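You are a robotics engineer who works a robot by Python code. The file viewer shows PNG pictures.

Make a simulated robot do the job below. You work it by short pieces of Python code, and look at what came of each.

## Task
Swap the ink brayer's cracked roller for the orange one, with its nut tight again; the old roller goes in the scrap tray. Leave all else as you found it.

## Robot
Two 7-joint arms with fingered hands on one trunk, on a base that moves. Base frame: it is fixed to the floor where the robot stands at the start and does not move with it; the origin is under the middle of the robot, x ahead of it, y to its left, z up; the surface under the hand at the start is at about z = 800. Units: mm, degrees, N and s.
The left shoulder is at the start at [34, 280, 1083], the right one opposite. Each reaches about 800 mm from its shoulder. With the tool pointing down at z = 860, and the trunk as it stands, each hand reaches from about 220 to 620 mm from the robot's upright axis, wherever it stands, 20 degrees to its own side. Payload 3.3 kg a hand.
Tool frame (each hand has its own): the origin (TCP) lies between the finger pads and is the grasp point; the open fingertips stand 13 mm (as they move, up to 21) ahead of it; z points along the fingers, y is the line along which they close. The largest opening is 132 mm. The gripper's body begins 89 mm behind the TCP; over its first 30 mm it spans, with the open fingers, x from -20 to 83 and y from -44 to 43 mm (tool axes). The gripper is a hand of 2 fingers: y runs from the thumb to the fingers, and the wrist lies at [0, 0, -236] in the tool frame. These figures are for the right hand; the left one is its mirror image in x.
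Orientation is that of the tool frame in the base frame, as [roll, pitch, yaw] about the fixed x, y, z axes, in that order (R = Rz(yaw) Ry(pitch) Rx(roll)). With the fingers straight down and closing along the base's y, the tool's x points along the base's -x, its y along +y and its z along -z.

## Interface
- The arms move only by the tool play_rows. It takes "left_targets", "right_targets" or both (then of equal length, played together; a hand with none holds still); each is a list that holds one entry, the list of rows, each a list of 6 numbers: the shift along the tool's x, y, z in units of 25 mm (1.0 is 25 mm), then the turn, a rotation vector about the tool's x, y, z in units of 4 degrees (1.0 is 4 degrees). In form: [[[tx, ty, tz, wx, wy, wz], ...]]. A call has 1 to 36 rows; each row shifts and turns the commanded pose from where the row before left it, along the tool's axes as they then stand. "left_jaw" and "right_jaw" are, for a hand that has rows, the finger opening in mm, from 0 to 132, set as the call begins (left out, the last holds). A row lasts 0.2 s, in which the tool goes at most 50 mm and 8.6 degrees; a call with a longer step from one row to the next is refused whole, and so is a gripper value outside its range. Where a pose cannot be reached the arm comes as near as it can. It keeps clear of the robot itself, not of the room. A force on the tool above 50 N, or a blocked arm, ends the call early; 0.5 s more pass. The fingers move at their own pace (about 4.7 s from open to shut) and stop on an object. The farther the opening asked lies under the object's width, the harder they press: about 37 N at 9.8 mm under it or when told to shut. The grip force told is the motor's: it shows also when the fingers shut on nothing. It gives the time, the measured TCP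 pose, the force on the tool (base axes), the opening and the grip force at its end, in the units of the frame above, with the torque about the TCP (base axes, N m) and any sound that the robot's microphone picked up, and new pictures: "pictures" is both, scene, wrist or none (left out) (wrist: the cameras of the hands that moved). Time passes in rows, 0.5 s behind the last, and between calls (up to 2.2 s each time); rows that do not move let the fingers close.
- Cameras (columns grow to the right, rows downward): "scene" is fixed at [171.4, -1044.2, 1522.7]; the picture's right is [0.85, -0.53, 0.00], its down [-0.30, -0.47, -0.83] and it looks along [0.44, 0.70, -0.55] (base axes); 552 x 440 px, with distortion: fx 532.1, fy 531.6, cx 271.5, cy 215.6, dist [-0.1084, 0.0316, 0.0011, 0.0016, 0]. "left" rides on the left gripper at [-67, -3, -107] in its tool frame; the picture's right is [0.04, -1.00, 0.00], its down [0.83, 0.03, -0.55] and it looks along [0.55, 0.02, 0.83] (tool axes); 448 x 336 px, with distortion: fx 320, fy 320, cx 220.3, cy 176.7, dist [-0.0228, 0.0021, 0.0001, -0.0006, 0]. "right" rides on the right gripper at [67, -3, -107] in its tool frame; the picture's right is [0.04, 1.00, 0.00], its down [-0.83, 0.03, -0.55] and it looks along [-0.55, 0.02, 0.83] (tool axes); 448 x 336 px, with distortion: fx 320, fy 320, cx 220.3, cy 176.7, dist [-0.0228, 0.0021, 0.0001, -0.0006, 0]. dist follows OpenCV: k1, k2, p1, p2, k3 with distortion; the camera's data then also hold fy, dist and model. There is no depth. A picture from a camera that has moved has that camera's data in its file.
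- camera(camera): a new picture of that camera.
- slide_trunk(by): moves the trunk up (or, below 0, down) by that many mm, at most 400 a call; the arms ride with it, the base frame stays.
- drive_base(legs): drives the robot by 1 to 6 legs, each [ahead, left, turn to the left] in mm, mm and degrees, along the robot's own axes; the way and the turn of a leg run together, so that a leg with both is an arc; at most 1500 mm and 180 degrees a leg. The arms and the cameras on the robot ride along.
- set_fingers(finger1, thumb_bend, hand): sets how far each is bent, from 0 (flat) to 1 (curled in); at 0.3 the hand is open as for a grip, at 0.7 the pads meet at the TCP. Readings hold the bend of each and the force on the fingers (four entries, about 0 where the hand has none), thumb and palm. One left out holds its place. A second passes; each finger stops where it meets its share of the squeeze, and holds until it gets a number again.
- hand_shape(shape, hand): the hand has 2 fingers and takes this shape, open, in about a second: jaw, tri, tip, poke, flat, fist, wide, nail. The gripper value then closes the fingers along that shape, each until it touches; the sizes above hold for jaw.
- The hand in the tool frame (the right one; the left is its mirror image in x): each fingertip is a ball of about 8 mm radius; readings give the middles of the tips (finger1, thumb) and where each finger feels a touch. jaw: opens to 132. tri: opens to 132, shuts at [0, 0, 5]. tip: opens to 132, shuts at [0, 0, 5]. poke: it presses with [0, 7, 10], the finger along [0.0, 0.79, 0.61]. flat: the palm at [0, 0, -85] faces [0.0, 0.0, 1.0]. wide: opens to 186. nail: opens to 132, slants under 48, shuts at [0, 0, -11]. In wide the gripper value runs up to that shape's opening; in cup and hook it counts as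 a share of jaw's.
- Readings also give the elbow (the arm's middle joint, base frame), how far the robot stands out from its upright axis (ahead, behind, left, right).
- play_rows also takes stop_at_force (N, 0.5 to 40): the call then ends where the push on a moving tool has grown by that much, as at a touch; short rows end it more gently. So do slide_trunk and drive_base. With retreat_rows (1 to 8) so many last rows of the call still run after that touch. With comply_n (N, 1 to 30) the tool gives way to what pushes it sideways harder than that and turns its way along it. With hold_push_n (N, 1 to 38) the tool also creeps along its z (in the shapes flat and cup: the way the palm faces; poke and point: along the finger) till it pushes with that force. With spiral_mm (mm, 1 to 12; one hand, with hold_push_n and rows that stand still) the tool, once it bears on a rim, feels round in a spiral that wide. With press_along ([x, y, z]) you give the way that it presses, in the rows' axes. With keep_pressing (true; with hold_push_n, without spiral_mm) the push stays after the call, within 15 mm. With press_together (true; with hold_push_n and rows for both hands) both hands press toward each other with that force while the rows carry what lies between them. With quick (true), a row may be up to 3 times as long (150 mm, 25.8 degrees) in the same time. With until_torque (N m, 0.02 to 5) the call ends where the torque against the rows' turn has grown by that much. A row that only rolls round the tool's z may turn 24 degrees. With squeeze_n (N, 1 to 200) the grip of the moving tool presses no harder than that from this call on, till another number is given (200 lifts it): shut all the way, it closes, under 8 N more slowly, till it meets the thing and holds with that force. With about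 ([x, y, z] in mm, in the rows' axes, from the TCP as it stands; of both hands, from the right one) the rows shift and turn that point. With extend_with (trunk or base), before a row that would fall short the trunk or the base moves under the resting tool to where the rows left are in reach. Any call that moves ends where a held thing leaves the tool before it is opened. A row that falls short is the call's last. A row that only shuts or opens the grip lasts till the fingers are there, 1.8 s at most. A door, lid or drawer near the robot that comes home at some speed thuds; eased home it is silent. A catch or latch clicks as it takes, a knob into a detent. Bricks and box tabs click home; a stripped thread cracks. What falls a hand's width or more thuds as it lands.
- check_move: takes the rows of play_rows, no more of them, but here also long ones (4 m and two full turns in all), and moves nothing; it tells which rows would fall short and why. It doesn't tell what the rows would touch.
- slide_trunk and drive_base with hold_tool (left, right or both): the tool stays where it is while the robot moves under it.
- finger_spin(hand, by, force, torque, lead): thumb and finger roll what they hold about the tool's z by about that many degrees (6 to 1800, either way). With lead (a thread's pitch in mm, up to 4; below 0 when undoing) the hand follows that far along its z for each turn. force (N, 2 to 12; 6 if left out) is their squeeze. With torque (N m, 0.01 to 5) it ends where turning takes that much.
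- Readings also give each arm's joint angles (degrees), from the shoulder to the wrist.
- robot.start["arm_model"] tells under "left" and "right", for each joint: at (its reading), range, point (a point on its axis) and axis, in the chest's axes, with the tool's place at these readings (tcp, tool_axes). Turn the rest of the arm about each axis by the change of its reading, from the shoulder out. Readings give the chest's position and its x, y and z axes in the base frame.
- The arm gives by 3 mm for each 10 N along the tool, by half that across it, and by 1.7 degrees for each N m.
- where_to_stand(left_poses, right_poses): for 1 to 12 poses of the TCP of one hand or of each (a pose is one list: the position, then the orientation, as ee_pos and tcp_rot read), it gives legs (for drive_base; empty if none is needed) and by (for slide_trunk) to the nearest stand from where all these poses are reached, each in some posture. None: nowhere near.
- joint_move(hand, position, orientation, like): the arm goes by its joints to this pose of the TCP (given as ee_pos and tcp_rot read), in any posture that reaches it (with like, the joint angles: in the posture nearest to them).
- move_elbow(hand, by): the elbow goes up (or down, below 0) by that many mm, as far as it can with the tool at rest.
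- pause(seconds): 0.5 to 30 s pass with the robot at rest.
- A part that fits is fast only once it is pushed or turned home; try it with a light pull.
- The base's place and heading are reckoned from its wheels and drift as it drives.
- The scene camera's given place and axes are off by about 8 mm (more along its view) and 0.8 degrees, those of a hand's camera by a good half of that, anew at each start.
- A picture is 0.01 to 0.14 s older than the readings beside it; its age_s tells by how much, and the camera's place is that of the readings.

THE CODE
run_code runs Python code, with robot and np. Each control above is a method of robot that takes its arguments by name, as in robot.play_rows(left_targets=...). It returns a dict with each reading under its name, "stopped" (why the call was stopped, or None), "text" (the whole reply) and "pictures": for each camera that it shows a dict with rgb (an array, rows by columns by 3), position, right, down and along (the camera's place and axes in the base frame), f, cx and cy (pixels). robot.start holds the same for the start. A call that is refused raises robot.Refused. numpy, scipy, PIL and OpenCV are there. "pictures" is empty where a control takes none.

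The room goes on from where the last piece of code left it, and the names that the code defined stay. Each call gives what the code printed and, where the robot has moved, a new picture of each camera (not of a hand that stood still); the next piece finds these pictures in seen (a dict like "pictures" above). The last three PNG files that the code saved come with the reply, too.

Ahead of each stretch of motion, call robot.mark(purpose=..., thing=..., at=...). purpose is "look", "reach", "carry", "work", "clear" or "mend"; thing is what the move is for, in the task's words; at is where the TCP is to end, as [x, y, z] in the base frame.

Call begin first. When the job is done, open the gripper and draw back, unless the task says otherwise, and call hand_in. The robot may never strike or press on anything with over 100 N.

Request:
begin()

```text
The code runs in /workdir/runs/start0.
t: 0.0
left_ee_pos: [390.0, 125.7, 1027.4]
left_tcp_rot: [180.0, -0.1, -180.0]
left_force: [0.3, 0.1, 0.4]
left_moment: [-0.04, -0.01, 0.03]
left_grip_width: 132.0
left_grip_force: 0.1
left_shape: jaw
left_bend: [0.3, 0.3]
left_finger forces: [0.0, 0.0, 0.1, 0.0, 0.1, 0.0]
left_fingertips: [[0.4, 74.0, 6.1], [0.4, -75.3, 5.0]]
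left_joint angles: [144.1, 4.7, -112.5, 81.1, -83.8, 51.6, -111.1]
left_elbow: [229.0, 278.2, 1299.5]
right_ee_pos: [385.2, -138.1, 999.6]
right_tcp_rot: [-180.0, 0.0, -180.0]
right_force: [0.1, 0.2, -0.1]
right_moment: [-0.01, -0.02, 0.01]
right_grip_width: 131.7
right_grip_force: 0.1
right_shape: jaw
right_bend: [0.3, 0.3]
right_finger forces: [0.0, 0.0, 0.1, 0.0, 0.1, 0.0]
right_fingertips: [[0.3, 73.5, 5.7], [0.4, -74.0, 4.4]]
right_joint angles: [139.2, 9.9, -107.5, 88.7, -83.7, 44.4, 74.2]
right_elbow: [245.2, -305.5, 1283.1]
trunk travel left (down, up): [-365.0, 396.0]
robot x, y, heading: [0.6, -2.3, -0.0]
stands out: [481.0, 280.0, 345.0, 368.0]
chest position: [18.8, -2.0, 1083.6]
chest axes: [[0.9974, 0.0, -0.0723], [0.0, 1.0, 0.0001], [0.0723, -0.0001, 0.9974]]
at 0 s; pictures: scene, right, left
```

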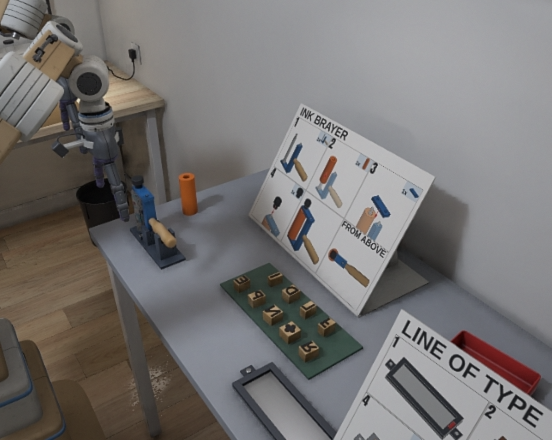

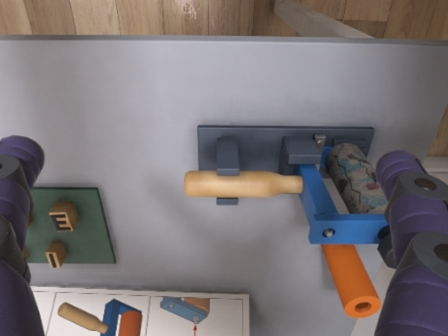

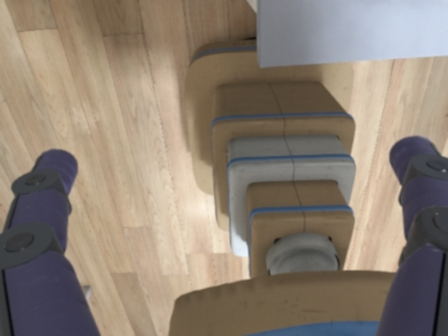

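```python
import cv2, json
from PIL import Image
S=robot.start
print(S.keys())
for k,p in S['pictures'].items():
    print(k,{a:(b if a!='rgb' else b.shape) for a,b in p.items()})
def crop(p,box,scale,name):
    rgb=p['rgb'] if isinstance(p,dict) else p
    x0,y0,x1,y1=box
    im=cv2.resize(rgb[y0:y1,x0:x1],None,fx=scale,fy=scale,interpolation=cv2.INTER_CUBIC)
    Image.fromarray(im).save(name)
P=S['pictures']
crop(P['scene'],(240,90,450,330),5,'a.png')
crop(P['scene'],(90,150,230,290),7,'b.png')
crop(P['right'],(0,0,448,336),3,'c.png')
print(S['arm_model'])
```

```text
dict_keys(['stopped', 'text', 't', 'left_ee_pos', 'left_tcp_rot', 'left_force', 'left_moment', 'left_grip_width', 'left_grip_force', 'left_shape', 'left_bend', 'left_finger forces', 'left_fingertips', 'left_joint angles', 'left_elbow', 'right_ee_pos', 'right_tcp_rot', 'right_force', 'right_moment', 'right_grip_width', 'right_grip_force', 'right_shape', 'right_bend', 'right_finger forces', 'right_fingertips', 'right_joint angles', 'right_elbow', 'trunk travel left (down, up)', 'robot x, y, heading', 'stands out', 'chest position', 'chest axes', 'pictures', 'arm_model'])
scene {'position': array([  171.4, -1044.2,  1522.7]), 'right': array([ 0.8451, -0.5346,  0.    ]), 'down': array([-0.2965, -0.4688, -0.8321]), 'along': array([ 0.4448,  0.7032, -0.5547]), 'f': 532.1, 'cx': 271.5, 'cy': 215.6, 'fy': 531.6, 'dist': array([-0.1084,  0.0316,  0.0011,  0.0016,  0.    ]), 'model': 'radial', 'age_s': 0.075, 'rgb': (440, 552, 3)}
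right {'position': array([ 318.8, -140.7, 1106.7]), 'right': array([-0.0402,  0.9992, -0.001 ]), 'down': array([0.8328, 0.0341, 0.5525]), 'along': array([ 0.5521,  0.0215, -0.8335]), 'f': 320.0, 'cx': 220.3, 'cy': 176.7, 'fy': 320.0, 'dist': array([-0.0228,  0.0021,  0.0001, -0.0006,  0.    ]), 'model': 'radial', 'age_s': 0.085, 'rgb': (336, 448, 3)}
left {'position': array([ 457. ,  124.2, 1133.8]), 'right': array([-0.0418, -0.9992, -0.0018]), 'down': array([-0.8326,  0.0338,  0.5528]), 'along': array([-0.5522,  0.0246, -0.8333]), 'f': 320.0, 'cx': 220.3, 'cy': 176.7, 'fy': 320.0, 'dist': array([-0.0228,  0.0021,  0.0001, -0.0006,  0.    ]), 'model': 'radial', 'age_s': 0.084, 'rgb': (336, 448, 3)}
{'left': {'at': [144.07, 4.66, -112.52, 81.06, -83.76, 51.56, -111.08], 'range': [[-66.0, 170.0], [-23.0, 147.0], [-147.0, 147.0], [2.0, 144.0], [-84.0, 84.0], [-115.0, 115.0], [-172.0, 172.0]], 'point': [[15.7, 214.3, 0.7], [15.7, 280.4, 0.7], [66.5, 287.5, 71.4], [195.1, 278.0, 231.8], [297.1, 106.7, 248.3], [352.0, 126.7, 208.3], [356.1, 126.7, 153.5]], 'axis': [[0.0, -1.0, 0.0001], [-0.8121, 0.0001, 0.5836], [-0.5816, -0.0814, -0.8094], [0.732, 0.3816, -0.5644], [-0.5194, -0.2235, -0.8248], [-0.3587, 0.9331, -0.027], [-0.0753, -0.0001, 0.9972]], 'slides': [False, False, False, False, False, False, False], 'tcp': [369.8, 126.7, -27.4], 'tool_axes': [[-0.9972, -0.0001, -0.0753], [-0.0001, 1.0, 0.0001], [0.0753, 0.0001, -0.9972]]}, 'right': {'at': [139.23, 9.94, -107.47, 88.68, -83.72, 44.44, 74.19], 'range': [[-66.0, 170.0], [-23.0, 147.0], [-147.0, 147.0], [2.0, 144.0], [-84.0, 84.0], [-115.0, 115.0], [-172.0, 172.0]], 'point': [[15.7, -214.0, 0.8], [15.7, -280.1, 0.8], [71.6, -295.2, 66.2], [211.6, -303.7, 216.8], [298.8, -124.0, 227.5], [350.1, -137.6, 180.7], [354.2, -137.6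, 125.9]], 'axis': [[0.0, -1.0, 0.0001], [0.76, -0.0001, -0.65], [0.6402, -0.1725, 0.7486], [-0.6912, 0.2958, 0.6593], [0.6324, -0.194, 0.75], [0.272, 0.9621, 0.0195], [0.0751, -0.001, -0.9972]], 'slides': [False, False, False, False, False, False, False], 'tcp': [367.8, -137.8, -55.0], 'tool_axes': [[-0.9972, 0.0003, -0.0751], [0.0004, 1.0, -0.001], [0.0751, -0.001, -0.9972]]}}
at 0 s; pictures: a.png, b.png, c.png
```

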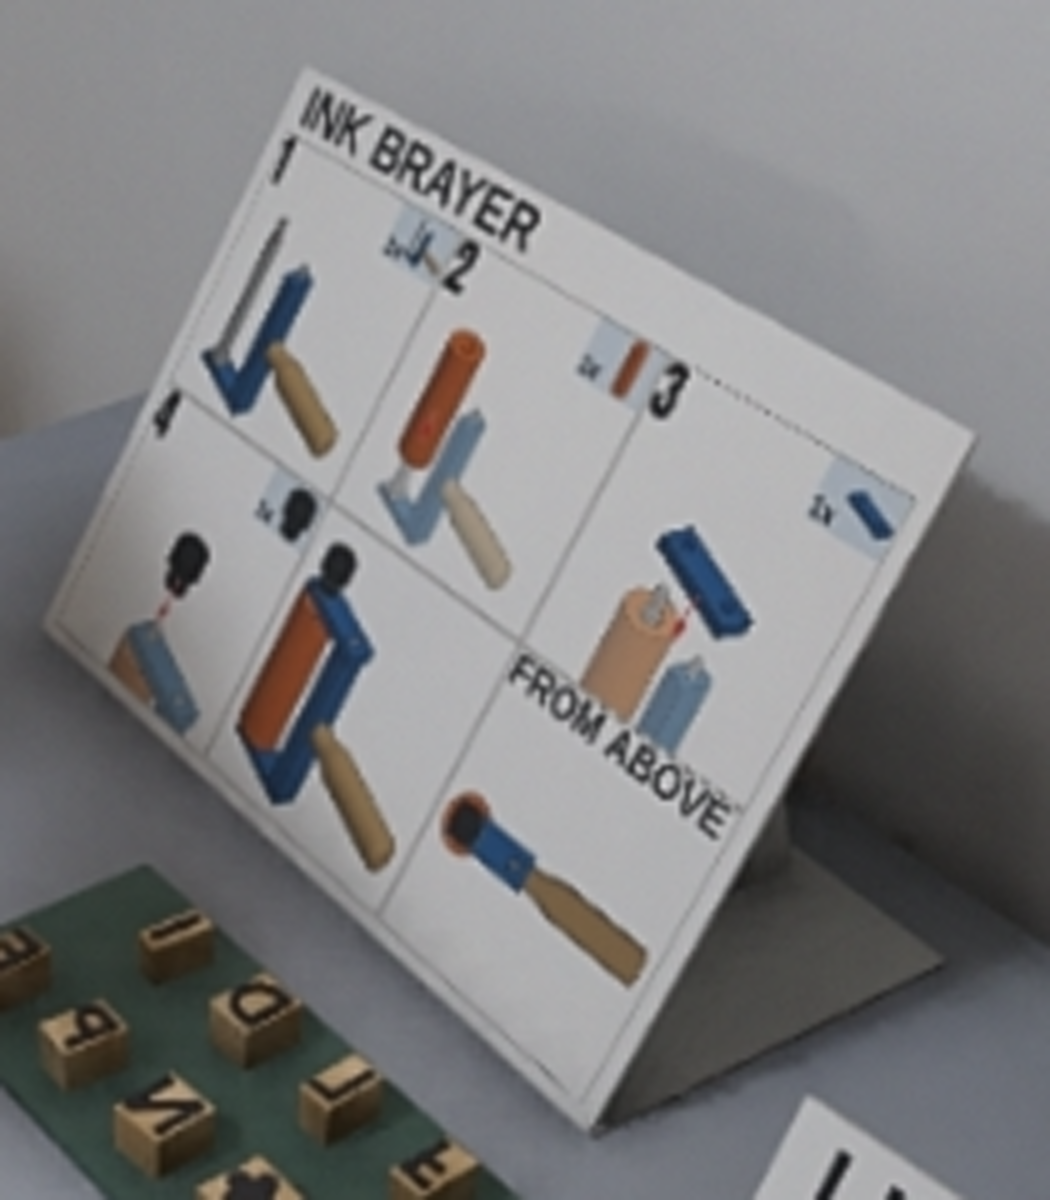

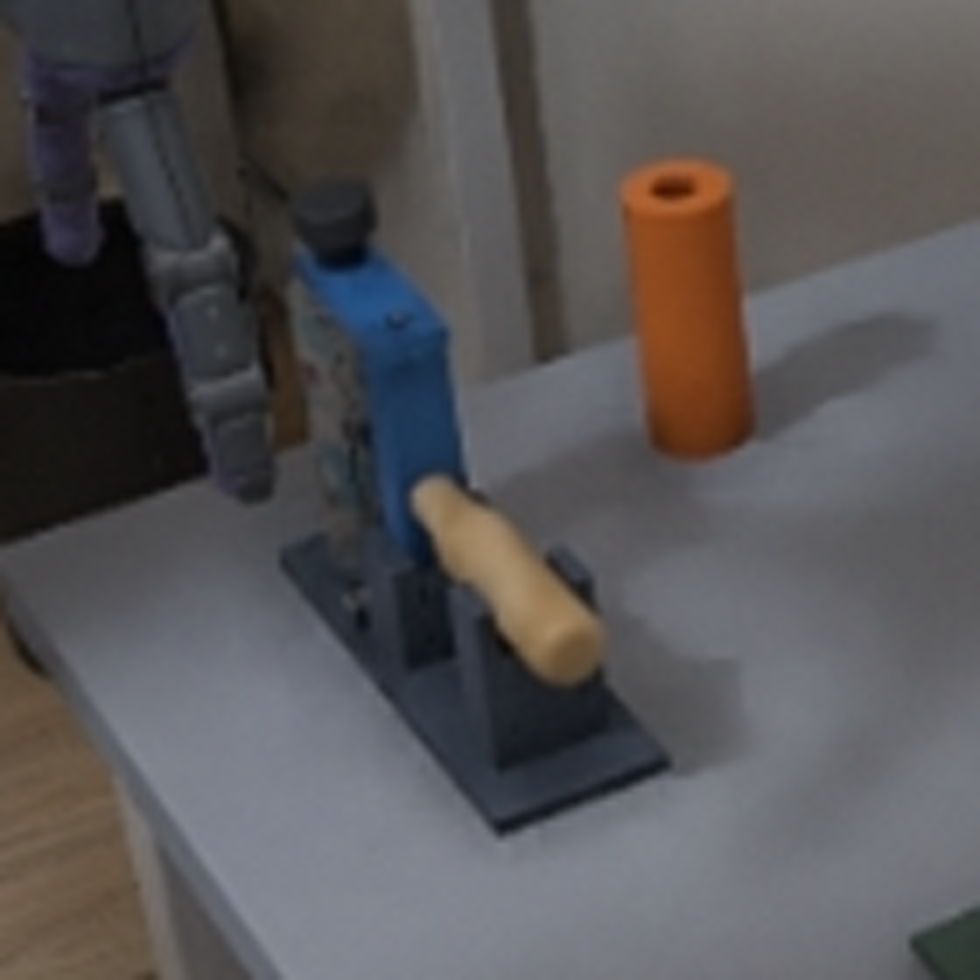

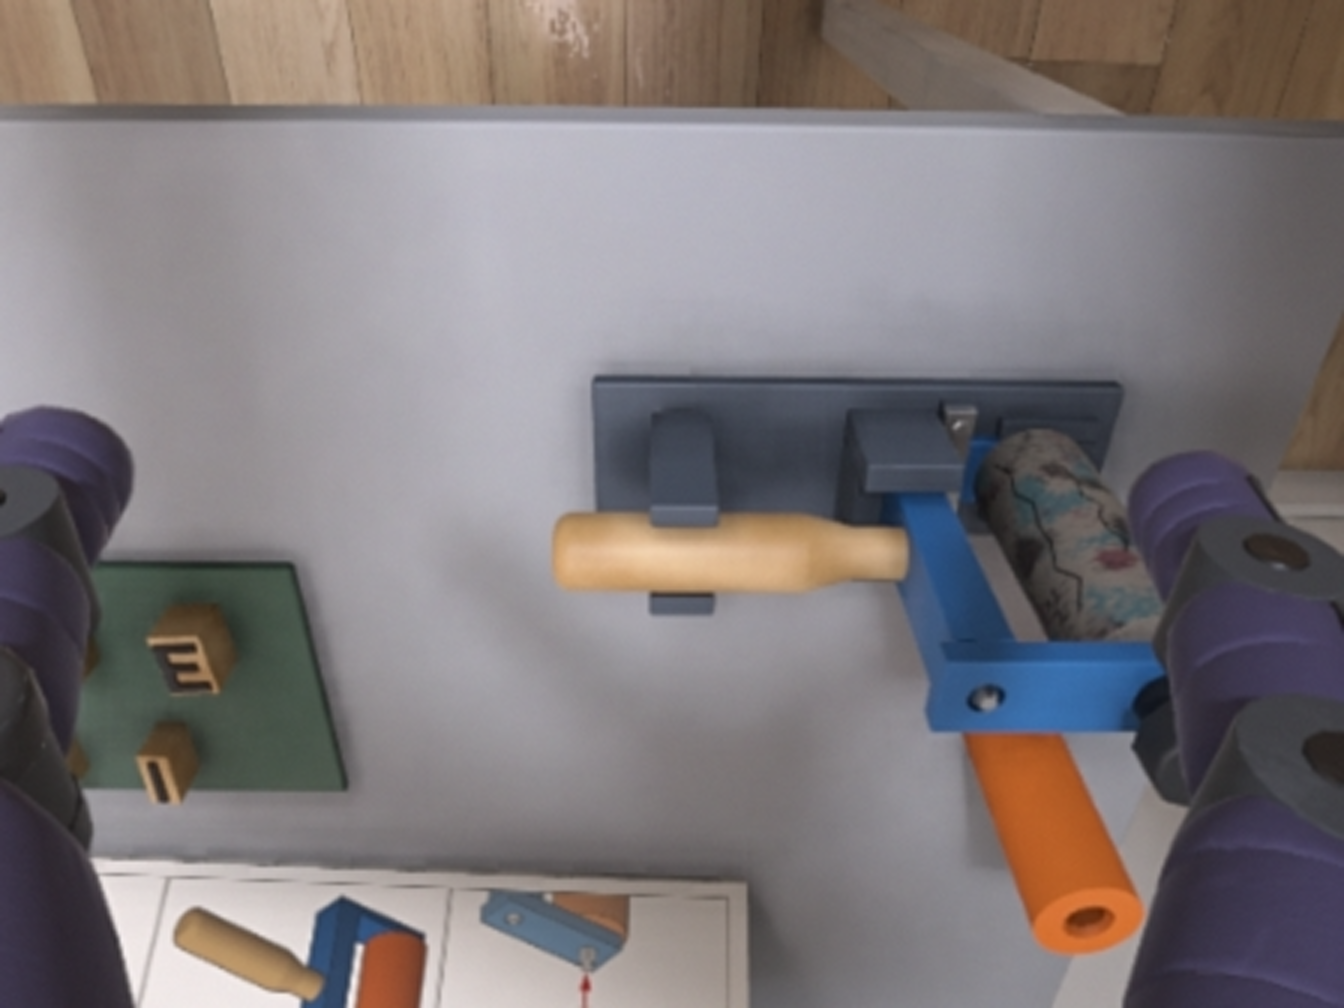

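```python
from scipy.spatial.transform import Rotation as Rot
def K(p): return np.array([[p['f'],0,p['cx']],[0,p.get('fy',p['f']),p['cy']],[0,0,1.]])
def Rc(p): return np.array([p['right'],p['down'],p['along']]).T
def ray(p,u,v):
    xy=cv2.undistortPoints(np.array([[[u,v]]],float),K(p),np.array(p['dist'],float))[0,0]
    d=Rc(p)@np.array([xy[0],xy[1],1.]); return np.array(p['position'],float),d/np.linalg.norm(d)
def onz(p,u,v,z):
    o,d=ray(p,u,v); return o+d*(z-o[2])/d[2]
def proj(p,X):
    X=np.atleast_2d(np.array(X,float)); Y=(X-p['position'])@Rc(p)
    return cv2.projectPoints(Y,np.zeros(3),np.zeros(3),K(p),np.array(p['dist'],float))[0][:,0]
def tri(*obs):
    A=np.zeros((3,3));b=np.zeros(3);L=[]
    for p,u,v in obs:
        o,d=ray(p,u,v);M=np.eye(3)-np.outer(d,d);A+=M;b+=M@o;L.append((o,M))
    X=np.linalg.solve(A,b); return X,[round(float(np.linalg.norm(M@(X-o))),1) for o,M in L]
np.set_printoptions(precision=1,suppress=True)
sc=P['scene'];r0=P['right'];l0=P['left']
def B(u,v): return (90+(u+.5)/7-.5,150+(v+.5)/7-.5)
def C(u,v): return ((u+.5)/3-.5,(v+.5)/3-.5)
print('orange top',tri((sc,*B(675,187)),(r0,*C(1088,920))))
print('pin',tri((sc,*B(398,320)),(r0,*C(987,698))))
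print('base corner',tri((sc,*B(500,822)),(r0,*C(595,380))))
print('base corner2',tri((sc,*B(281,552)),(r0,*C(1122,385))))
print('handle end',tri((sc,*B(570,645)),(r0,*C(556,552))))
print('mat corner',tri((sc,220.5,284),(r0,*C(294,564))))
print('mat corner',tri((sc,269,263),(r0,*C(346,790))))
for uv in [(463,331),(540,375),(533,395),(450,340)]:
    print(uv,onz(sc,*uv,800),onz(sc,*uv,830))
crop(sc,(0,0,552,440),2.5,'a.png')
crop(sc,(400,290,552,440),7,'b.png')
crop(l0,(0,0,448,336),2,'c.png')
```

```text
orange top (array([597.3,  11.9, 901.8]), [10.0, 10.0])
pin (array([476.1, -55.2, 922.3]), [10.4, 10.4])
base corner (array([ 453.7, -159.1,  795.1]), [7.8, 7.8])
base corner2 (array([449.4,  29.2, 788.5]), [8.9, 8.9])
handle end (array([ 480.6, -167.8,  860.5]), [8.7, 8.7])
mat corner (array([ 536.5, -277.5,  796.6]), [7.6, 7.6])
mat corner (array([ 657.6, -273.6,  801.4]), [9.6, 9.6])
(463, 331) [ 845.4 -648.6  800. ] [ 817.4 -665.   830. ]
(540, 375) [ 877.3 -795.8  800. ] [ 848.  -806.1  830. ]
(533, 395) [ 830.6 -815.1  800. ] [ 803.2 -824.6  830. ]
(450, 340) [ 807.5 -650.7  800. ] [ 781.1 -667.1  830. ]
at 0 s; pictures: a.png, b.png, c.png
```

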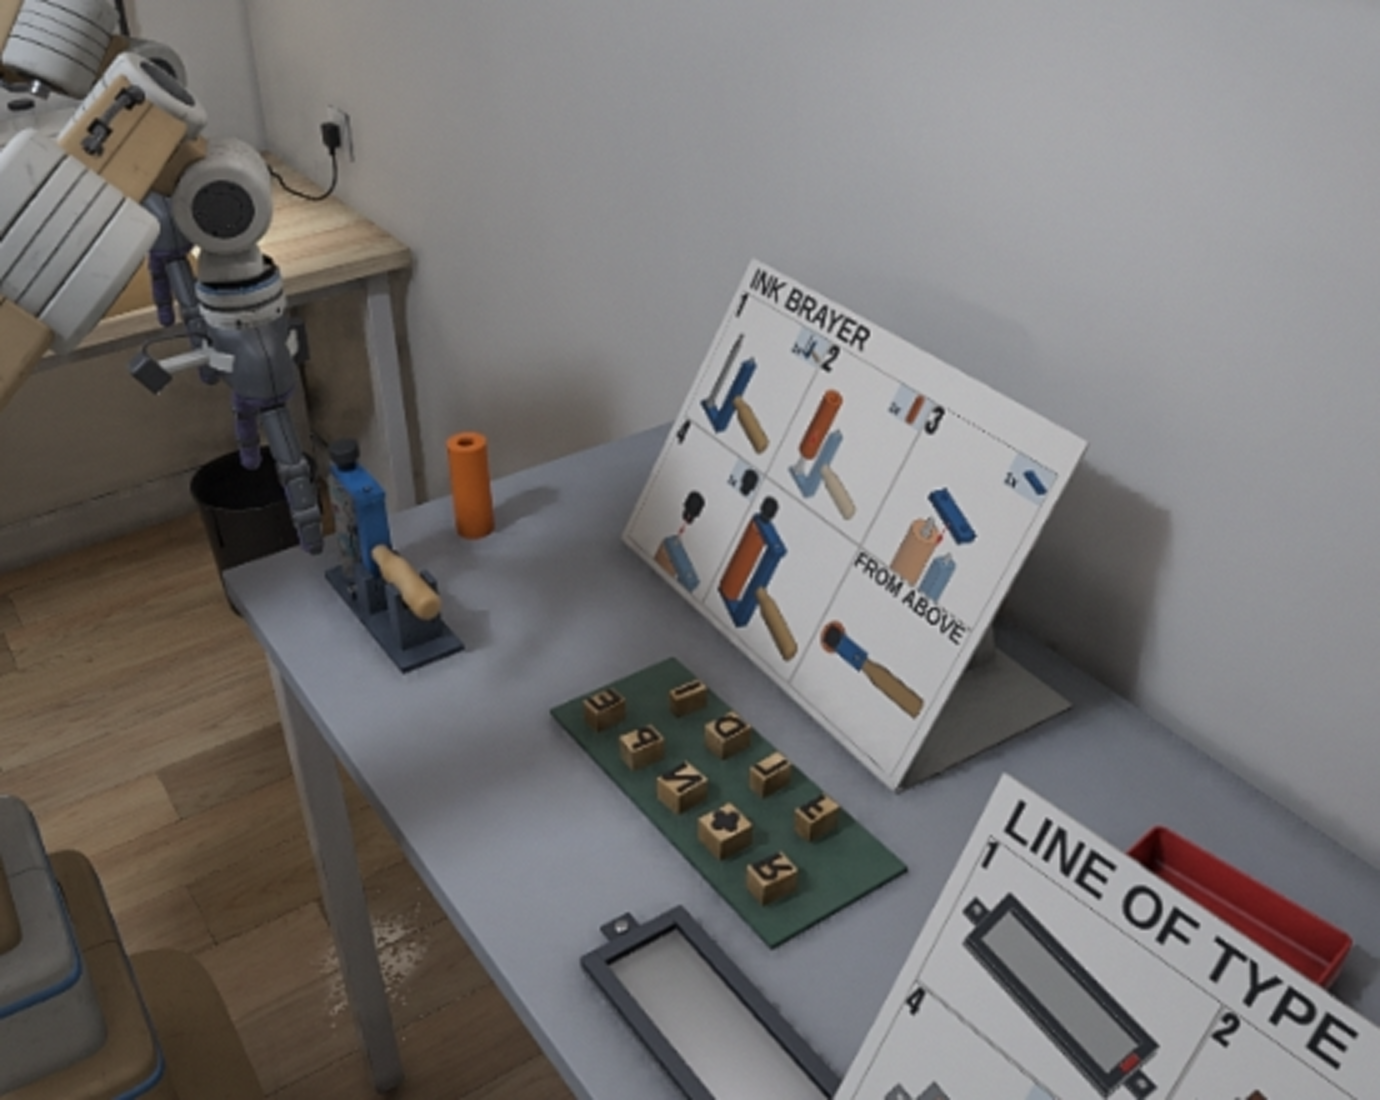

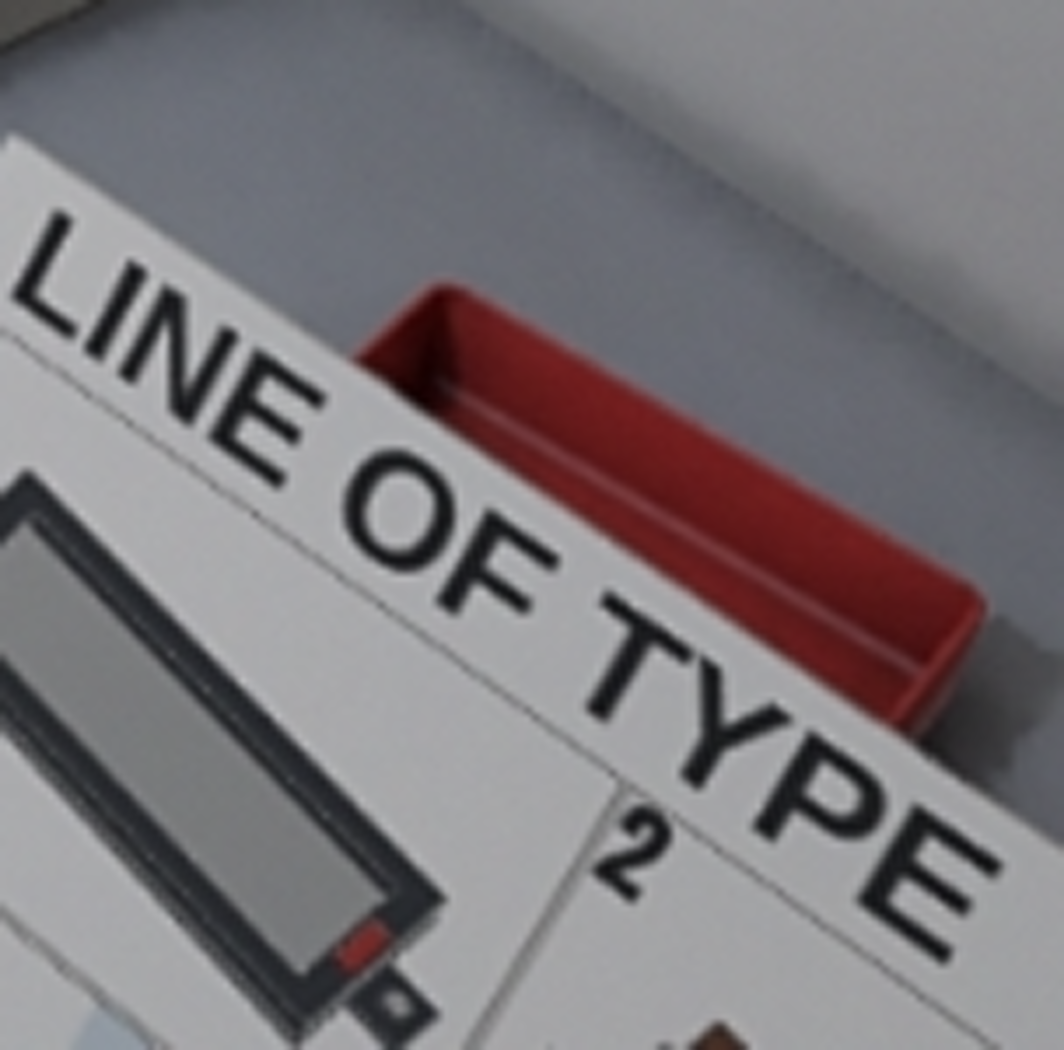

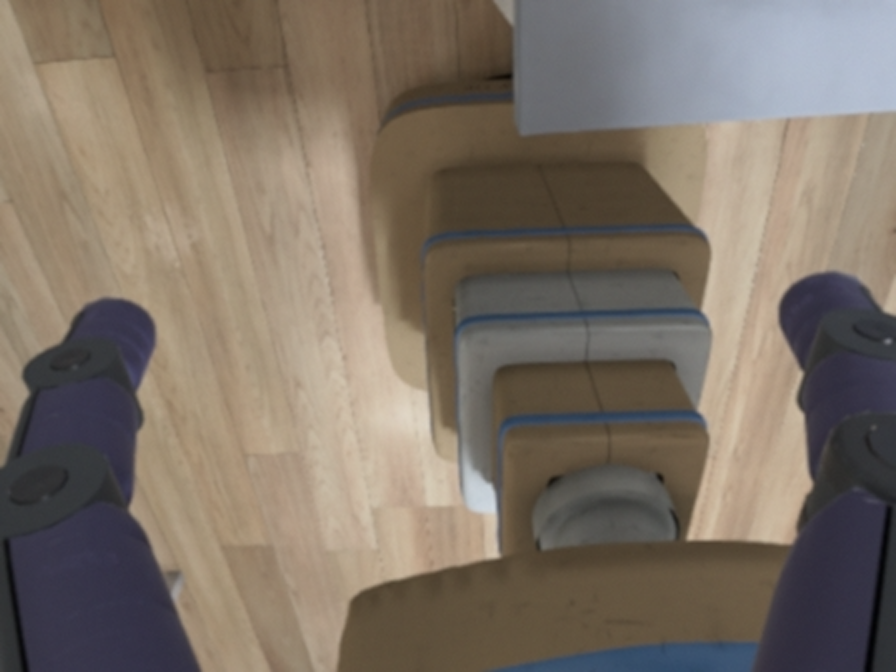

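```python
def D(x,y,z,yaw=180): return [x,y,z,180,0,yaw]
def wts(**k):
    r=robot.where_to_stand(**k); return r['text']
for yaw in (180,90,-90,135,-135):
    print(yaw,'L axle',wts(left_poses=[D(478,0,940,yaw),D(478,0,890,yaw),D(478,0,1040,yaw)]))
    print(yaw,'R axle',wts(right_poses=[D(478,0,940,yaw),D(478,0,890,yaw),D(478,0,1040,yaw)]))
print('L all',wts(left_poses=[D(478,0,940),D(478,0,890,90),D(478,0,1040,90),D(597,12,880,90)]))
print('R all',wts(right_poses=[D(478,0,940),D(478,0,890,90),D(478,0,1040,90),D(597,12,880,90)]))
print('both',wts(left_poses=[D(478,0,940),D(478,0,1000)],right_poses=[D(478,0,940),D(478,0,890,90),D(478,0,1040,90),D(597,12,880,90)]))
print('tray R',wts(right_poses=[D(790,-730,900)]))
print('tray L',wts(left_poses=[D(790,-730,900)]))
print('table edge',onz(r0,*C(10,120),800),onz(r0,*C(1300,138),800),onz(r0,*C(1280,470),800))
print('table corner L',onz(l0,260,67,800),'scene',onz(sc,90,229,800))
print('leg foot',onz(sc,155,436,0), onz(r0,*C(830,30),0))
for z in (200,250,300,350): print('base front',z,onz(l0,230,41,z),onz(l0,186,85,z),onz(l0,353,75,z))
```

```text
180 L axle legs: [[75.0, -75.0, 0.0]]
by: 100.0
180 R axle legs: [[75.0, 75.0, 0.0]]
by: 100.0
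90 L axle legs: [[75.0, -75.0, 0.0]]
by: 100.0
90 R axle legs: [[75.0, 75.0, 0.0]]
by: 100.0
-90 L axle legs: [[75.0, -75.0, 0.0]]
by: 100.0
-90 R axle legs: [[75.0, 75.0, 0.0]]
by: 100.0
135 L axle legs: [[75.0, -75.0, 0.0]]
by: 100.0
135 R axle legs: [[75.0, 75.0, 0.0]]
by: 100.0
-135 L axle legs: [[75.0, -75.0, 0.0]]
by: 100.0
-135 R axle legs: [[75.0, 75.0, 0.0]]
by: 100.0
L all legs: [[150.0, -150.0, 0.0]]
by: 0.0
R all legs: [[0.0, 75.0, 0.0], [0.0, 0.0, 30.0]]
by: 0.0
both legs: None
by: None
tray R legs: [[225.0, -300.0, 0.0], [0.0, 0.0, 30.0]]
by: 0.0
tray L legs: [[225.0, -525.0, 0.0], [0.0, 0.0, -60.0]]
by: 0.0
table edge [ 381.2 -335.3  800. ] [370.4  55.8 800. ] [485.4  95.4 800. ]
table corner L [368.6  87.9 800. ] scene [353.2  55.5 800. ]
leg foot [388.4   3.3   0. ] [424.3  36.5   0. ]
base front 200 [283.2 106.4 200. ] [166.4 239.2 200. ] [ 176.9 -248.5  200. ]
base front 250 [292.5 107.4 250. ] [182.  233.1 250. ] [ 191.9 -228.6  250. ]
base front 300 [301.8 108.3 300. ] [197.6 226.9 300. ] [ 206.9 -208.6  300. ]
base front 350 [311.1 109.3 350. ] [213.1 220.7 350. ] [ 221.9 -188.7  350. ]
at 0 s; pictures: scene
```

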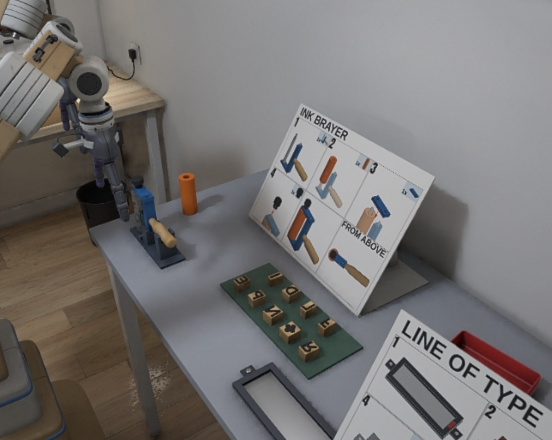

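```python
from scipy.optimize import least_squares
AM=S['arm_model']
def fk(h,q):
    m=AM[h];R=np.eye(3);t=np.zeros(3);pts=[]
    for i in range(7):
        a=np.array(m['axis'][i]);p=np.array(m['point'][i])
        pts.append(R@p+t)
        Ri=cv2.Rodrigues(a/np.linalg.norm(a)*np.radians(q[i]-m['at'][i]))[0]
        t=t+R@(p-Ri@p);R=R@Ri
    return R@np.array(m['tcp'])+t,R@np.array(m['tool_axes']).T,pts
CP=np.array(S['chest position']);CA=np.array(S['chest axes']).T
for h in('left','right'):
    p,R,pts=fk(h,AM[h]['at']);print(CP+CA@p,(CA@R).round(2).tolist(),[ (CP+CA@x).round() for x in pts])
def RR(e): return Rot.from_euler('xyz',e,degrees=True).as_matrix()
def ik(h,pos,R,cp=CP,ca=CA,q0=None):
    m=AM[h];lo,hi=np.array(m['range']).T
    q0=np.clip(np.array(m['at'] if q0 is None else q0,float),lo+.5,hi-.5)
    def f(q):
        p,Rq,_=fk(h,q)
        return np.r_[cp+ca@p-pos,300*cv2.Rodrigues((ca@Rq)@R.T)[0].ravel(),0.01*(q-q0)]
    s=least_squares(f,q0,bounds=(lo,hi));return s.x,np.linalg.norm(s.fun[:6])
def chest(bx,by,th,dz):
    Rz=RR([0,0,th]);return Rz@CP+[bx,by,dz],Rz@CA
for st in [(0,0,0,0),(80,0,0,100),(80,0,0,0),(0,100,30,100),(60,200,0,100),(80,280,0,100),(60,60,30,100),(100,-280,0,100),(40,-60,-30,100)]:
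    cp,ca=chest(*st);print(st)
    for h in('left','right'):
        print('  ',h,[round(ik(h,np.array(x),RR([180,0,180]),cp,ca)[1]) for x in [(478,0,890),(478,0,940),(478,0,1050),(597,12,880),(597,12,950),(410,30,810),(410,-100,810),(570,-130,810)]])
```

```text
[ 385.7  124.7 1029.5] [[-1.0, -0.0, 0.0], [-0.0, 1.0, 0.0], [-0.0, 0.0, -1.0]] [array([  35.,  212., 1083.]), array([  35.,  278., 1083.]), array([  90.,  285., 1150.]), array([ 230.,  276., 1301.]), array([ 333.,  105., 1310.]), array([ 385.,  125., 1266.]), array([ 385.,  125., 1211.])]
[ 381.7 -139.8 1002.1] [[-1.0, 0.0, 0.0], [0.0, 1.0, -0.0], [-0.0, -0.0, -1.0]] [array([  35., -216., 1083.]), array([  35., -282., 1083.]), array([  95., -297., 1144.]), array([ 246., -306., 1285.]), array([ 333., -126., 1289.]), array([ 381., -140., 1239.]), array([ 381., -140., 1184.])]
(0, 0, 0, 0)
   left [12, 14, 31, 71, 79, 0, 45, 124]
   right [14, 16, 32, 80, 87, 4, 0, 24]
(80, 0, 0, 100)
   left [0, 0, 0, 23, 22, 0, 31, 97]
   right [0, 0, 0, 38, 36, 0, 0, 0]
(80, 0, 0, 0)
   left [0, 0, 0, 23, 30, 0, 28, 91]
   right [0, 0, 0, 36, 41, 0, 0, 0]
(0, 100, 30, 100)
   left [192, 191, 189, 248, 247, 146, 225, 313]
   right [0, 0, 0, 0, 0, 0, 0, 0]
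(60, 200, 0, 100)
   left [113, 112, 114, 146, 144, 82, 173, 231]
   right [0, 0, 0, 0, 0, 0, 0, 0]
(80, 280, 0, 100)
   left [164, 163, 163, 188, 187, 136, 229, 281]
   right [0, 0, 0, 0, 0, 0, 0, 0]
(60, 60, 30, 100)
   left [142, 141, 137, 194, 193, 99, 180, 260]
   right [0, 0, 0, 0, 0, 0, 0, 0]
(100, -280, 0, 100)
   left [0, 0, 0, 0, 0, 0, 0, 0]
   right [164, 162, 161, 200, 199, 180, 87, 103]
(40, -60, -30, 100)
   left [0, 0, 0, 0, 0, 0, 0, 0]
   right [154, 152, 150, 220, 219, 145, 70, 146]
at 0 s; pictures: none, as the robot has not moved
```

```python
def adj(p,d):
    q=dict(p);R=cv2.Rodrigues(np.radians(np.array(d[3:6],float)))[0]@Rc(p)
    q['position']=np.array(p['position'])+d[:3];q['right'],q['down'],q['along']=R.T;return q
def A25(u,v): return ((u+.5)/2.5-.5,(v+.5)/2.5-.5)
pairs=[(B(675,187),r0,C(1088,920)),(B(398,320),r0,C(987,698)),(B(500,822),r0,C(595,380)),(B(281,552),r0,C(1122,385)),(B(570,645),r0,C(556,552)),
 (A25(551,711),r0,C(294,564)),(A25(673,657),r0,C(346,790)),(A25(224,572),l0,(260,67))]
known=[(B(243,478),np.array([385.2-.4,-138.1-74,999.6-4.4])),(B(72,240),np.array([385.2-.3,-138.1+73.5,999.6-5.7]))]
def f(d):
    s=adj(sc,d);r=list(d[:3]/8)+list(d[3:]/.8)
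    for a,p,b in pairs:
        o1,d1=ray(s,*a);o2,d2=ray(p,*b);n=np.cross(d1,d2);r.append((o1-o2)@n/np.linalg.norm(n)/3)
    for a,X in known: r+=list((proj(s,X)[0]-a)/1.0)
    return np.array(r)
sol=least_squares(f,np.zeros(6),diff_step=None,x_scale=[8,8,8,.8,.8,.8]);print(sol.x,sol.fun)
SD=sol.x;sc2=adj(sc,SD)
for a,p,b in pairs: print(tri((sc2,*a),(p,*b)))
bl=onz(sc2,*A25(622,540),800);br=onz(sc2,*A25(897,790),800);print('card bottom',bl,br)
for z in (980,1000,1020,1040): print(z,onz(sc2,*A25(753,259),z),onz(sc2,*A25(1088,440),z),'card2',onz(sc2,*A25(1004,773),z),onz(sc2,*A25(1379,1022),z))
print('card2 left edge',[onz(sc2,*A25(836,1099),z) for z in (800,830,860,890)])
for z in (830,840,850): print('tray',z,[onz(sc2,400+u/7,290+v/7,z) for u,v in [(445,280),(990,598),(905,730),(355,358)]])
print('tray floor',[onz(sc2,400+u/7,290+v/7,803) for u,v in [(440,382),(925,675)]])
print('leg foot',onz(sc2,*A25(388,1092),0))
print('seg corner',tri((sc2,*A25(160,1075)),(l0,353,119)))
for z in (150,200,250): print(z,'base',[onz(l0,u/2,v/2,z)[:2] for u,v in [(510,75),(440,80),(395,100),(375,150),(372,190),(706,150)]],[onz(sc2,*A25(u,v),z)[:2] for u,v in [(150,950),(200,975),(258,1095)]])
```

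```text
[ 5.1  2.8  4.8  0.5 -0.  -0.4] [ 0.6  0.4  0.6  0.7 -0.1 -0.5 -0.   0.3 -0.4 -0.4 -0.2 -0.3  0.3 -0.2
  0.1 -0.9  0.5  0.5]
(array([608.7,  19.4, 905.1]), [0.0, 0.0])
(array([481.7, -53.1, 930.3]), [0.5, 0.5])
(array([ 456.1, -158. ,  809.8]), [0.6, 0.6])
(array([450.2,  20.4, 810.1]), [0.6, 0.6])
(array([ 483.8, -165.9,  871.4]), [0.3, 0.3])
(array([ 539. , -273.9,  806.7]), [0.4, 0.4])
(array([ 661.6, -270.6,  809.8]), [0.4, 0.4])
(array([369.3,  88. , 801.7]), [0.2, 0.2])
card bottom [726.1 -73.9 800. ] [ 723.9 -496.5  800. ]
980 [1005.3  101.1  980. ] [1003.8 -396.1  980. ] card2 [ 651.2 -655.6  980. ] [ 680.7 -891.7  980. ]
1000 [ 975.    59.3 1000. ] [ 973.5 -419.6 1000. ] card2 [ 633.8 -669.7 1000. ] [ 662.3 -897.2 1000. ]
1020 [ 944.7   17.6 1020. ] [ 943.3 -443.2 1020. ] card2 [ 616.5 -683.8 1020. ] [ 643.8 -902.7 1020. ]
1040 [ 914.5  -24.1 1040. ] [ 913.1 -466.8 1040. ] card2 [ 599.2 -697.9 1040. ] [ 625.4 -908.1 1040. ]
card2 left edge [array([ 515.5, -685.4,  800. ]), array([ 501.5, -700.1,  830. ]), array([ 487.5, -714.8,  860. ]), array([ 473.5, -729.5,  890. ])]
tray 830 [array([ 837. , -654.4,  830. ]), array([ 864., -801.,  830.]), array([ 813.4, -813.2,  830. ]), array([ 796.2, -660. ,  830. ])]
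tray 840 [array([ 827.5, -659.9,  840. ]), array([ 854.1, -804.5,  840. ]), array([ 804.2, -816.4,  840. ]), array([ 787.3, -665.5,  840. ])]
tray 850 [array([ 818. , -665.5,  850. ]), array([ 844.3, -807.9,  850. ]), array([ 795.1, -819.7,  850. ]), array([ 778.4, -670.9,  850. ])]
tray floor [array([ 832.3, -663.8,  803. ]), array([ 856.3, -797. ,  803. ])]
leg foot [403.4  27.5   0. ]
seg corner (array([ 156.8, -164.1,  458.5]), [2.4, 2.4])
150 base [array([280.6,  33.5]), array([277.8, 134.2]), array([253. , 201.3]), array([181.5, 237.7]), array([119. , 248.6]), array([ 161.9, -268.5])] [array([194.7, 284.9]), array([240.2, 209.7]), array([247.5,  -0.7])]
200 base [array([289.5,  38.1]), array([286.9, 133.7]), array([263.4, 197.4]), array([195.5, 231.9]), array([136.2, 242.2]), array([ 176.9, -248.5])] [array([194. , 236.7]), array([237.9, 164.3]), array([244.9, -38.5])]
250 base [array([298.5,  42.7]), array([296. , 133.2]), array([273.7, 193.5]), array([209.5, 226.2]), array([153.4, 235.9]), array([ 191.9, -228.6])] [array([193.4, 188.6]), array([235.6, 118.9]), array([242.3, -76.3])]
at 0 s; pictures: none, as the robot has not moved
```

```python
from scipy.spatial.transform import Slerp
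last=S
def pose(h,r=None):
    r=r or last; return np.array(r[h+'_ee_pos'],float),RR(r[h+'_tcp_rot'])
def eul(R): return Rot.from_matrix(R).as_euler('xyz',degrees=True)
def torows(seq):
    rows=[]
    for (p0,R0),(p1,R1) in zip(seq[:-1],seq[1:]):
        rows.append([float(x) for x in np.r_[R0.T@(np.array(p1)-p0)/25,np.degrees(Rot.from_matrix(R0.T@R1).as_rotvec())/4]])
    return rows
def DR(yaw): return RR([180,0,yaw])
def frame(z,x):
    z=np.array(z,float);z/=np.linalg.norm(z);x=np.array(x,float);x-=z*(x@z);x/=np.linalg.norm(x);return np.array([x,np.cross(z,x),z]).T
def chk(h,wps,off=(0,0,0)):
    seq=[pose(h)]+[(np.array(p,float)-off,R) for p,R in wps]
    return robot.check_move(**{h+'_targets':[torows(seq)]})['text']
def rollerR(a,n,t):
    a=np.array(a,float);a/=np.linalg.norm(a);n=np.array(n,float);n-=a*(a@n);n/=np.linalg.norm(n);t=np.radians(t)
    return frame(np.cos(t)*a+np.sin(t)*n,np.sin(t)*a-np.cos(t)*n)
az=np.radians(72)
Rg=rollerR([0,0,-1],[np.cos(az),np.sin(az),0],45)
Rt=rollerR([0.3,-1,-0.15],[0.5,0,-1],45)
for off in [(160,-280,0),(160,-280,100),(200,-280,0),(200,-280,100),(200,-250,100)]:
    off=np.array(off,float);print(off)
    print(' L',chk('left',[((480,0,1000),DR(-90)),((480,0,940),DR(-90)),((570,-100,960),DR(-90)),((570,-100,810),DR(-90)),((570,-170,810),DR(-90)),((609,19,940),DR(-90)),((609,19,885),DR(-90)),((480,0,1050),DR(-90)),((480,0,895),DR(-90))],off))
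    print(' R',chk('right',[((465,-40,960),Rg),((480,0,900),Rg),((480,0,1040),Rg),((700,-600,1050),Rt),((790,-710,900),Rt),((790,-710,835),Rt)],off))
```

```text
[ 160. -280.    0.]
 L every row is in reach
left fingertips at the last pose, as now bent (base frame): [[244.0, 281.0, 890.0], [393.0, 281.0, 890.0]]
 R right hand would fall short: row 1, 2, 3, 4 (row 1: the arm would meet the robot's body; short by 63.0 mm and 13.0 degrees; another posture of the arm reaches the last pose; with extend_with the robot looks for a place from which the rows are in reach)
right fingertips at the last pose, as now bent (base frame): [[566.0, -447.0, 800.0], [696.0, -418.0, 865.0]]
[ 160. -280.  100.]
 L every row is in reach
left fingertips at the last pose, as now bent (base frame): [[245.0, 281.0, 790.0], [394.0, 281.0, 790.0]]
 R right hand would fall short: row 1, 2, 3, 4 (row 1: the arm would meet the robot's body; short by 82.0 mm and 16.0 degrees; another posture of the arm reaches the last pose; with extend_with the robot looks for a place from which the rows are in reach)
right fingertips at the last pose, as now bent (base frame): [[566.0, -447.0, 700.0], [696.0, -418.0, 765.0]]
[ 200. -280.    0.]
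 L every row is in reach
left fingertips at the last pose, as now bent (base frame): [[204.0, 281.0, 890.0], [353.0, 281.0, 890.0]]
 R right hand would fall short: row 1, 2, 3, 4 (row 1: the arm would meet the robot's body; short by 69.0 mm and 14.0 degrees; another posture of the arm reaches the last pose; with extend_with the robot looks for a place from which the rows are in reach)
right fingertips at the last pose, as now bent (base frame): [[526.0, -447.0, 800.0], [656.0, -418.0, 865.0]]
[ 200. -280.  100.]
 L every row is in reach
left fingertips at the last pose, as now bent (base frame): [[205.0, 281.0, 790.0], [354.0, 281.0, 790.0]]
 R right hand would fall short: row 1, 2, 3, 4 (row 1: the arm would meet the robot's body; short by 112.0 mm and 23.0 degrees; another posture of the arm reaches the last pose; with extend_with the robot looks for a place from which the rows are in reach)
right fingertips at the last pose, as now bent (base frame): [[526.0, -447.0, 700.0], [656.0, -418.0, 765.0]]
[ 200. -250.  100.]
 L every row is in reach
left fingertips at the last pose, as now bent (base frame): [[205.0, 251.0, 790.0], [354.0, 251.0, 790.0]]
 R right hand would fall short: row 1, 2, 3, 4 (row 1: the arm would meet the robot's body; short by 58.0 mm and 12.0 degrees; another posture of the arm reaches the last pose; with extend_with the robot looks for a place from which the rows are in reach)
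right fingertips at the last pose, as now bent (base frame): [[526.0, -477.0, 700.0], [656.0, -448.0, 765.0]]
at 0 s; pictures: scene
```

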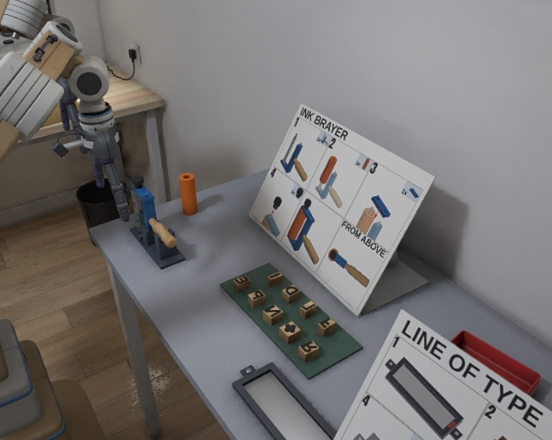

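```python
def Pz(p,R,off=0): return [float(x) for x in np.r_[np.array(p,float)-off,eul(R)]]
for st in [(160,-280,0,0),(160,-280,0,80),(130,-240,0,80),(190,-270,0,80)]:
    cp,ca=chest(*st);print(st);off=np.array([st[0],st[1],st[3]])
    q=None
    for p,R in [((480,0,900),Rg),((480,0,1040),Rg),((790,-710,900),Rt),((790,-710,835),Rt)]:
        q,e=ik('right',np.array(p),R,cp,ca,None);pts=fk('right',q)[2]
        print('  R',p,q,round(e,1),'elb',cp+ca@pts[3],'wr',cp+ca@pts[5], wts(right_poses=[Pz(p,R,off)]).replace('\n',' '))
    for p,R in [((480,0,940),DR(-90)),((480,0,1050),DR(-90)),((570,-170,810),DR(-90)),((609,19,885),DR(-90))]:
        q,e=ik('left',np.array(p),R,cp,ca,None);pts=fk('left',q)[2]
        print('  L',p,q,round(e,1),'elb',cp+ca@pts[3])
```

```text
(160, -280, 0, 0)
  R (480, 0, 900) [ 99.9 -23.  -88.2  78.7 -49.  -16.2  25.3] 14.8 elb [ 450.  -422.2 1111. ] wr [ 432.3 -175.7 1062.7] legs: [[0.0, 75.0, 0.0]] by: 0.0
  R (480, 0, 1040) [135.4 -23.  -94.6  73.9 -38.1  13.2  47.8] 10.4 elb [ 388.5 -422.3 1251.8] wr [ 429.1 -170.9 1204.5] legs: [[0.0, 75.0, 0.0]] by: 0.0
  R (790, -710, 900) [ 116.3   17.3 -135.3   59.4  -65.    -5.8  -52.4] 0.0 elb [ 464.7 -629.8 1172.9] wr [ 677.6 -593.3 1072.1] legs: [[75.0, 0.0, 0.0]] by: 0.0
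  R (790, -710, 835) [ 109.3   16.4 -138.9   59.   -58.8   -8.7  -48. ] 0.0 elb [ 474.6 -626.2 1138.3] wr [ 677.7 -593.3 1007.1] legs: [[75.0, 0.0, 0.0]] by: 0.0
  L (480, 0, 940) [ 140.5   42.4 -111.2  124.6  -80.8   34.1  -11.5] 0.0 elb [ 361.9  175.4 1245.3]
  L (480, 0, 1050) [ 161.5   31.8 -123.4  108.5  -84.    53.9  -27.8] 0.0 elb [ 308.   131.8 1317.5]
  L (570, -170, 810) [ 108.8    7.5 -105.9   87.6  -76.8   15.3  -10.2] 0.0 elb [ 478.9    9.4 1150.9]
  L (609, 19, 885) [ 123.    30.7 -116.8   84.9  -81.4   25.5  -39.8] 0.0 elb [ 430.9  125.4 1199.8]
(160, -280, 0, 80)
  R (480, 0, 900) [ 76.7 -23.  -84.2  73.8 -48.1 -30.4   3.1] 11.2 elb [ 440.8 -422.4 1089.9] wr [ 429.8 -171.7 1062.6] legs: [[0.0, 75.0, 0.0]] by: 0.0
  R (480, 0, 1040) [116.6 -23.  -90.8  78.8 -45.3  -3.9  37.1] 13.7 elb [ 431.7 -422.2 1262. ] wr [ 431.6 -174.6 1203.9] legs: [[0.0, 75.0, 0.0]] by: 0.0
  R (790, -710, 900) [ 109.4   13.5 -147.    59.8  -53.7   -5.   -42.5] 0.0 elb [ 477.2 -615.1 1216.9] wr [ 677.7 -593.3 1072.1] legs: [[75.0, 0.0, 0.0]] by: 0.0
  R (790, -710, 835) [  99.2   11.9 -147.    52.2  -49.5   -7.6  -42.6] 0.0 elb [ 483.6 -607.1 1166.3] wr [ 677.7 -593.3 1007.1] legs: [[75.0, 0.0, 0.0]] by: 0.0
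  L (480, 0, 940) [ 129.9   43.2 -116.6  129.2  -73.2   19.3   -7.2] 0.0 elb [ 387.7  179.3 1287.9]
  L (480, 0, 1050) [ 144.4   41.1 -110.3  121.1  -84.    39.   -14.8] 0.0 elb [ 352.7  170.  1339.7]
  L (570, -170, 810) [  98.5    6.2 -110.    83.4  -71.1    6.7  -12.5] 0.0 elb [ 486.7    3.4 1177.1]
  L (609, 19, 885) [ 112.6   32.4 -117.3   86.9  -73.8   16.6  -36.9] 0.0 elb [ 444.4  133.1 1234. ]
(130, -240, 0, 80)
  R (480, 0, 900) [  98.5  -20.  -106.8   79.9  -32.7  -14.    26. ] 0.0 elb [ 428.7 -397.1 1176.2] wr [ 428.4 -159.  1067.1] legs: [[0.0, 75.0, 0.0]] by: 0.0
  R (480, 0, 1040) [114.1 -17.8 -89.4  80.1 -48.4  -3.1  32.5] 0.0 elb [ 416.4 -406.1 1256.4] wr [ 428.4 -159.  1207.1] legs: [[0.0, 75.0, 0.0]] by: 0.0
  R (790, -710, 900) [ 100.3   14.5 -137.9   36.2  -53.4   -2.1  -61.9] 0.0 elb [ 451.7 -576.7 1174.1] wr [ 677.6 -593.3 1072.1] legs: [[75.0, -75.0, 0.0]] by: 0.0
  R (790, -710, 835) [  89.4    9.3 -147.    24.3  -45.6    4.5  -56.5] 0.0 elb [ 451.6 -553.9 1116.6] wr [ 677.6 -593.3 1007.1] legs: [[75.0, 0.0, 0.0]] by: -100.0
  L (480, 0, 940) [ 125.2   34.2 -112.9  119.8  -73.3   19.9   -6.6] 0.0 elb [ 388.6  180.3 1286.6]
  L (480, 0, 1050) [ 138.9   32.2 -107.5  111.6  -84.    37.6  -14.5] 0.0 elb [ 354.8  170.9 1341.6]
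  L (570, -170, 810) [  94.    -4.3 -104.5   60.9  -77.3    7.   -24.1] 0.0 elb [ 452.8  -10.8 1156.3]
  L (609, 19, 885) [ 109.5   22.4 -115.4   73.9  -75.3   19.1  -39.2] 0.0 elb [ 436.6  125.5 1226.4]
(190, -270, 0, 80)
  R (480, 0, 900) [ 74.8 -23.  -83.6  80.3 -52.  -36.1   7.8] 6.7 elb [ 468.4 -412.4 1082. ] wr [ 430.3 -166.4 1064.1] legs: [[0.0, 75.0, 0.0]] by: 0.0
  R (480, 0, 1040) [119.7 -23.  -90.2  85.5 -46.1  -6.2  44.1] 9.2 elb [ 455.9 -412.2 1275.1] wr [ 432.  -169.2 1205.6] legs: [[0.0, 75.0, 0.0]] by: 0.0
  R (790, -710, 900) [ 113.9   18.6 -147.    73.2  -54.6  -10.9  -38.2] 0.0 elb [ 496.7 -630.5 1236.7] wr [ 677.7 -593.3 1072.1] legs: [] by: -100.0
  R (790, -710, 835) [ 103.5   17.8 -145.7   66.6  -51.   -15.2  -38.8] 0.0 elb [ 506.6 -626.  1186.9] wr [ 677.7 -593.3 1007.1] legs: [] by: -100.0
  L (480, 0, 940) [ 133.3   42.6 -117.9  137.5  -69.4   19.2    1.4] 0.0 elb [ 411.7  187.  1299.8]
  L (480, 0, 1050) [ 146.2   42.7 -106.7  129.4  -81.7   41.5   -5.9] 0.0 elb [ 373.3  185.9 1342. ]
  L (570, -170, 810) [ 92.5   7.6 -99.5  89.5 -80.3  -1.3  -8.2] 0.0 elb [ 516.6   19.4 1151.2]
  L (609, 19, 885) [ 114.2   35.3 -116.8   98.1  -73.1   14.2  -29. ] 0.0 elb [ 465.5  156.  1238.7]
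at 0 s; pictures: scene
```

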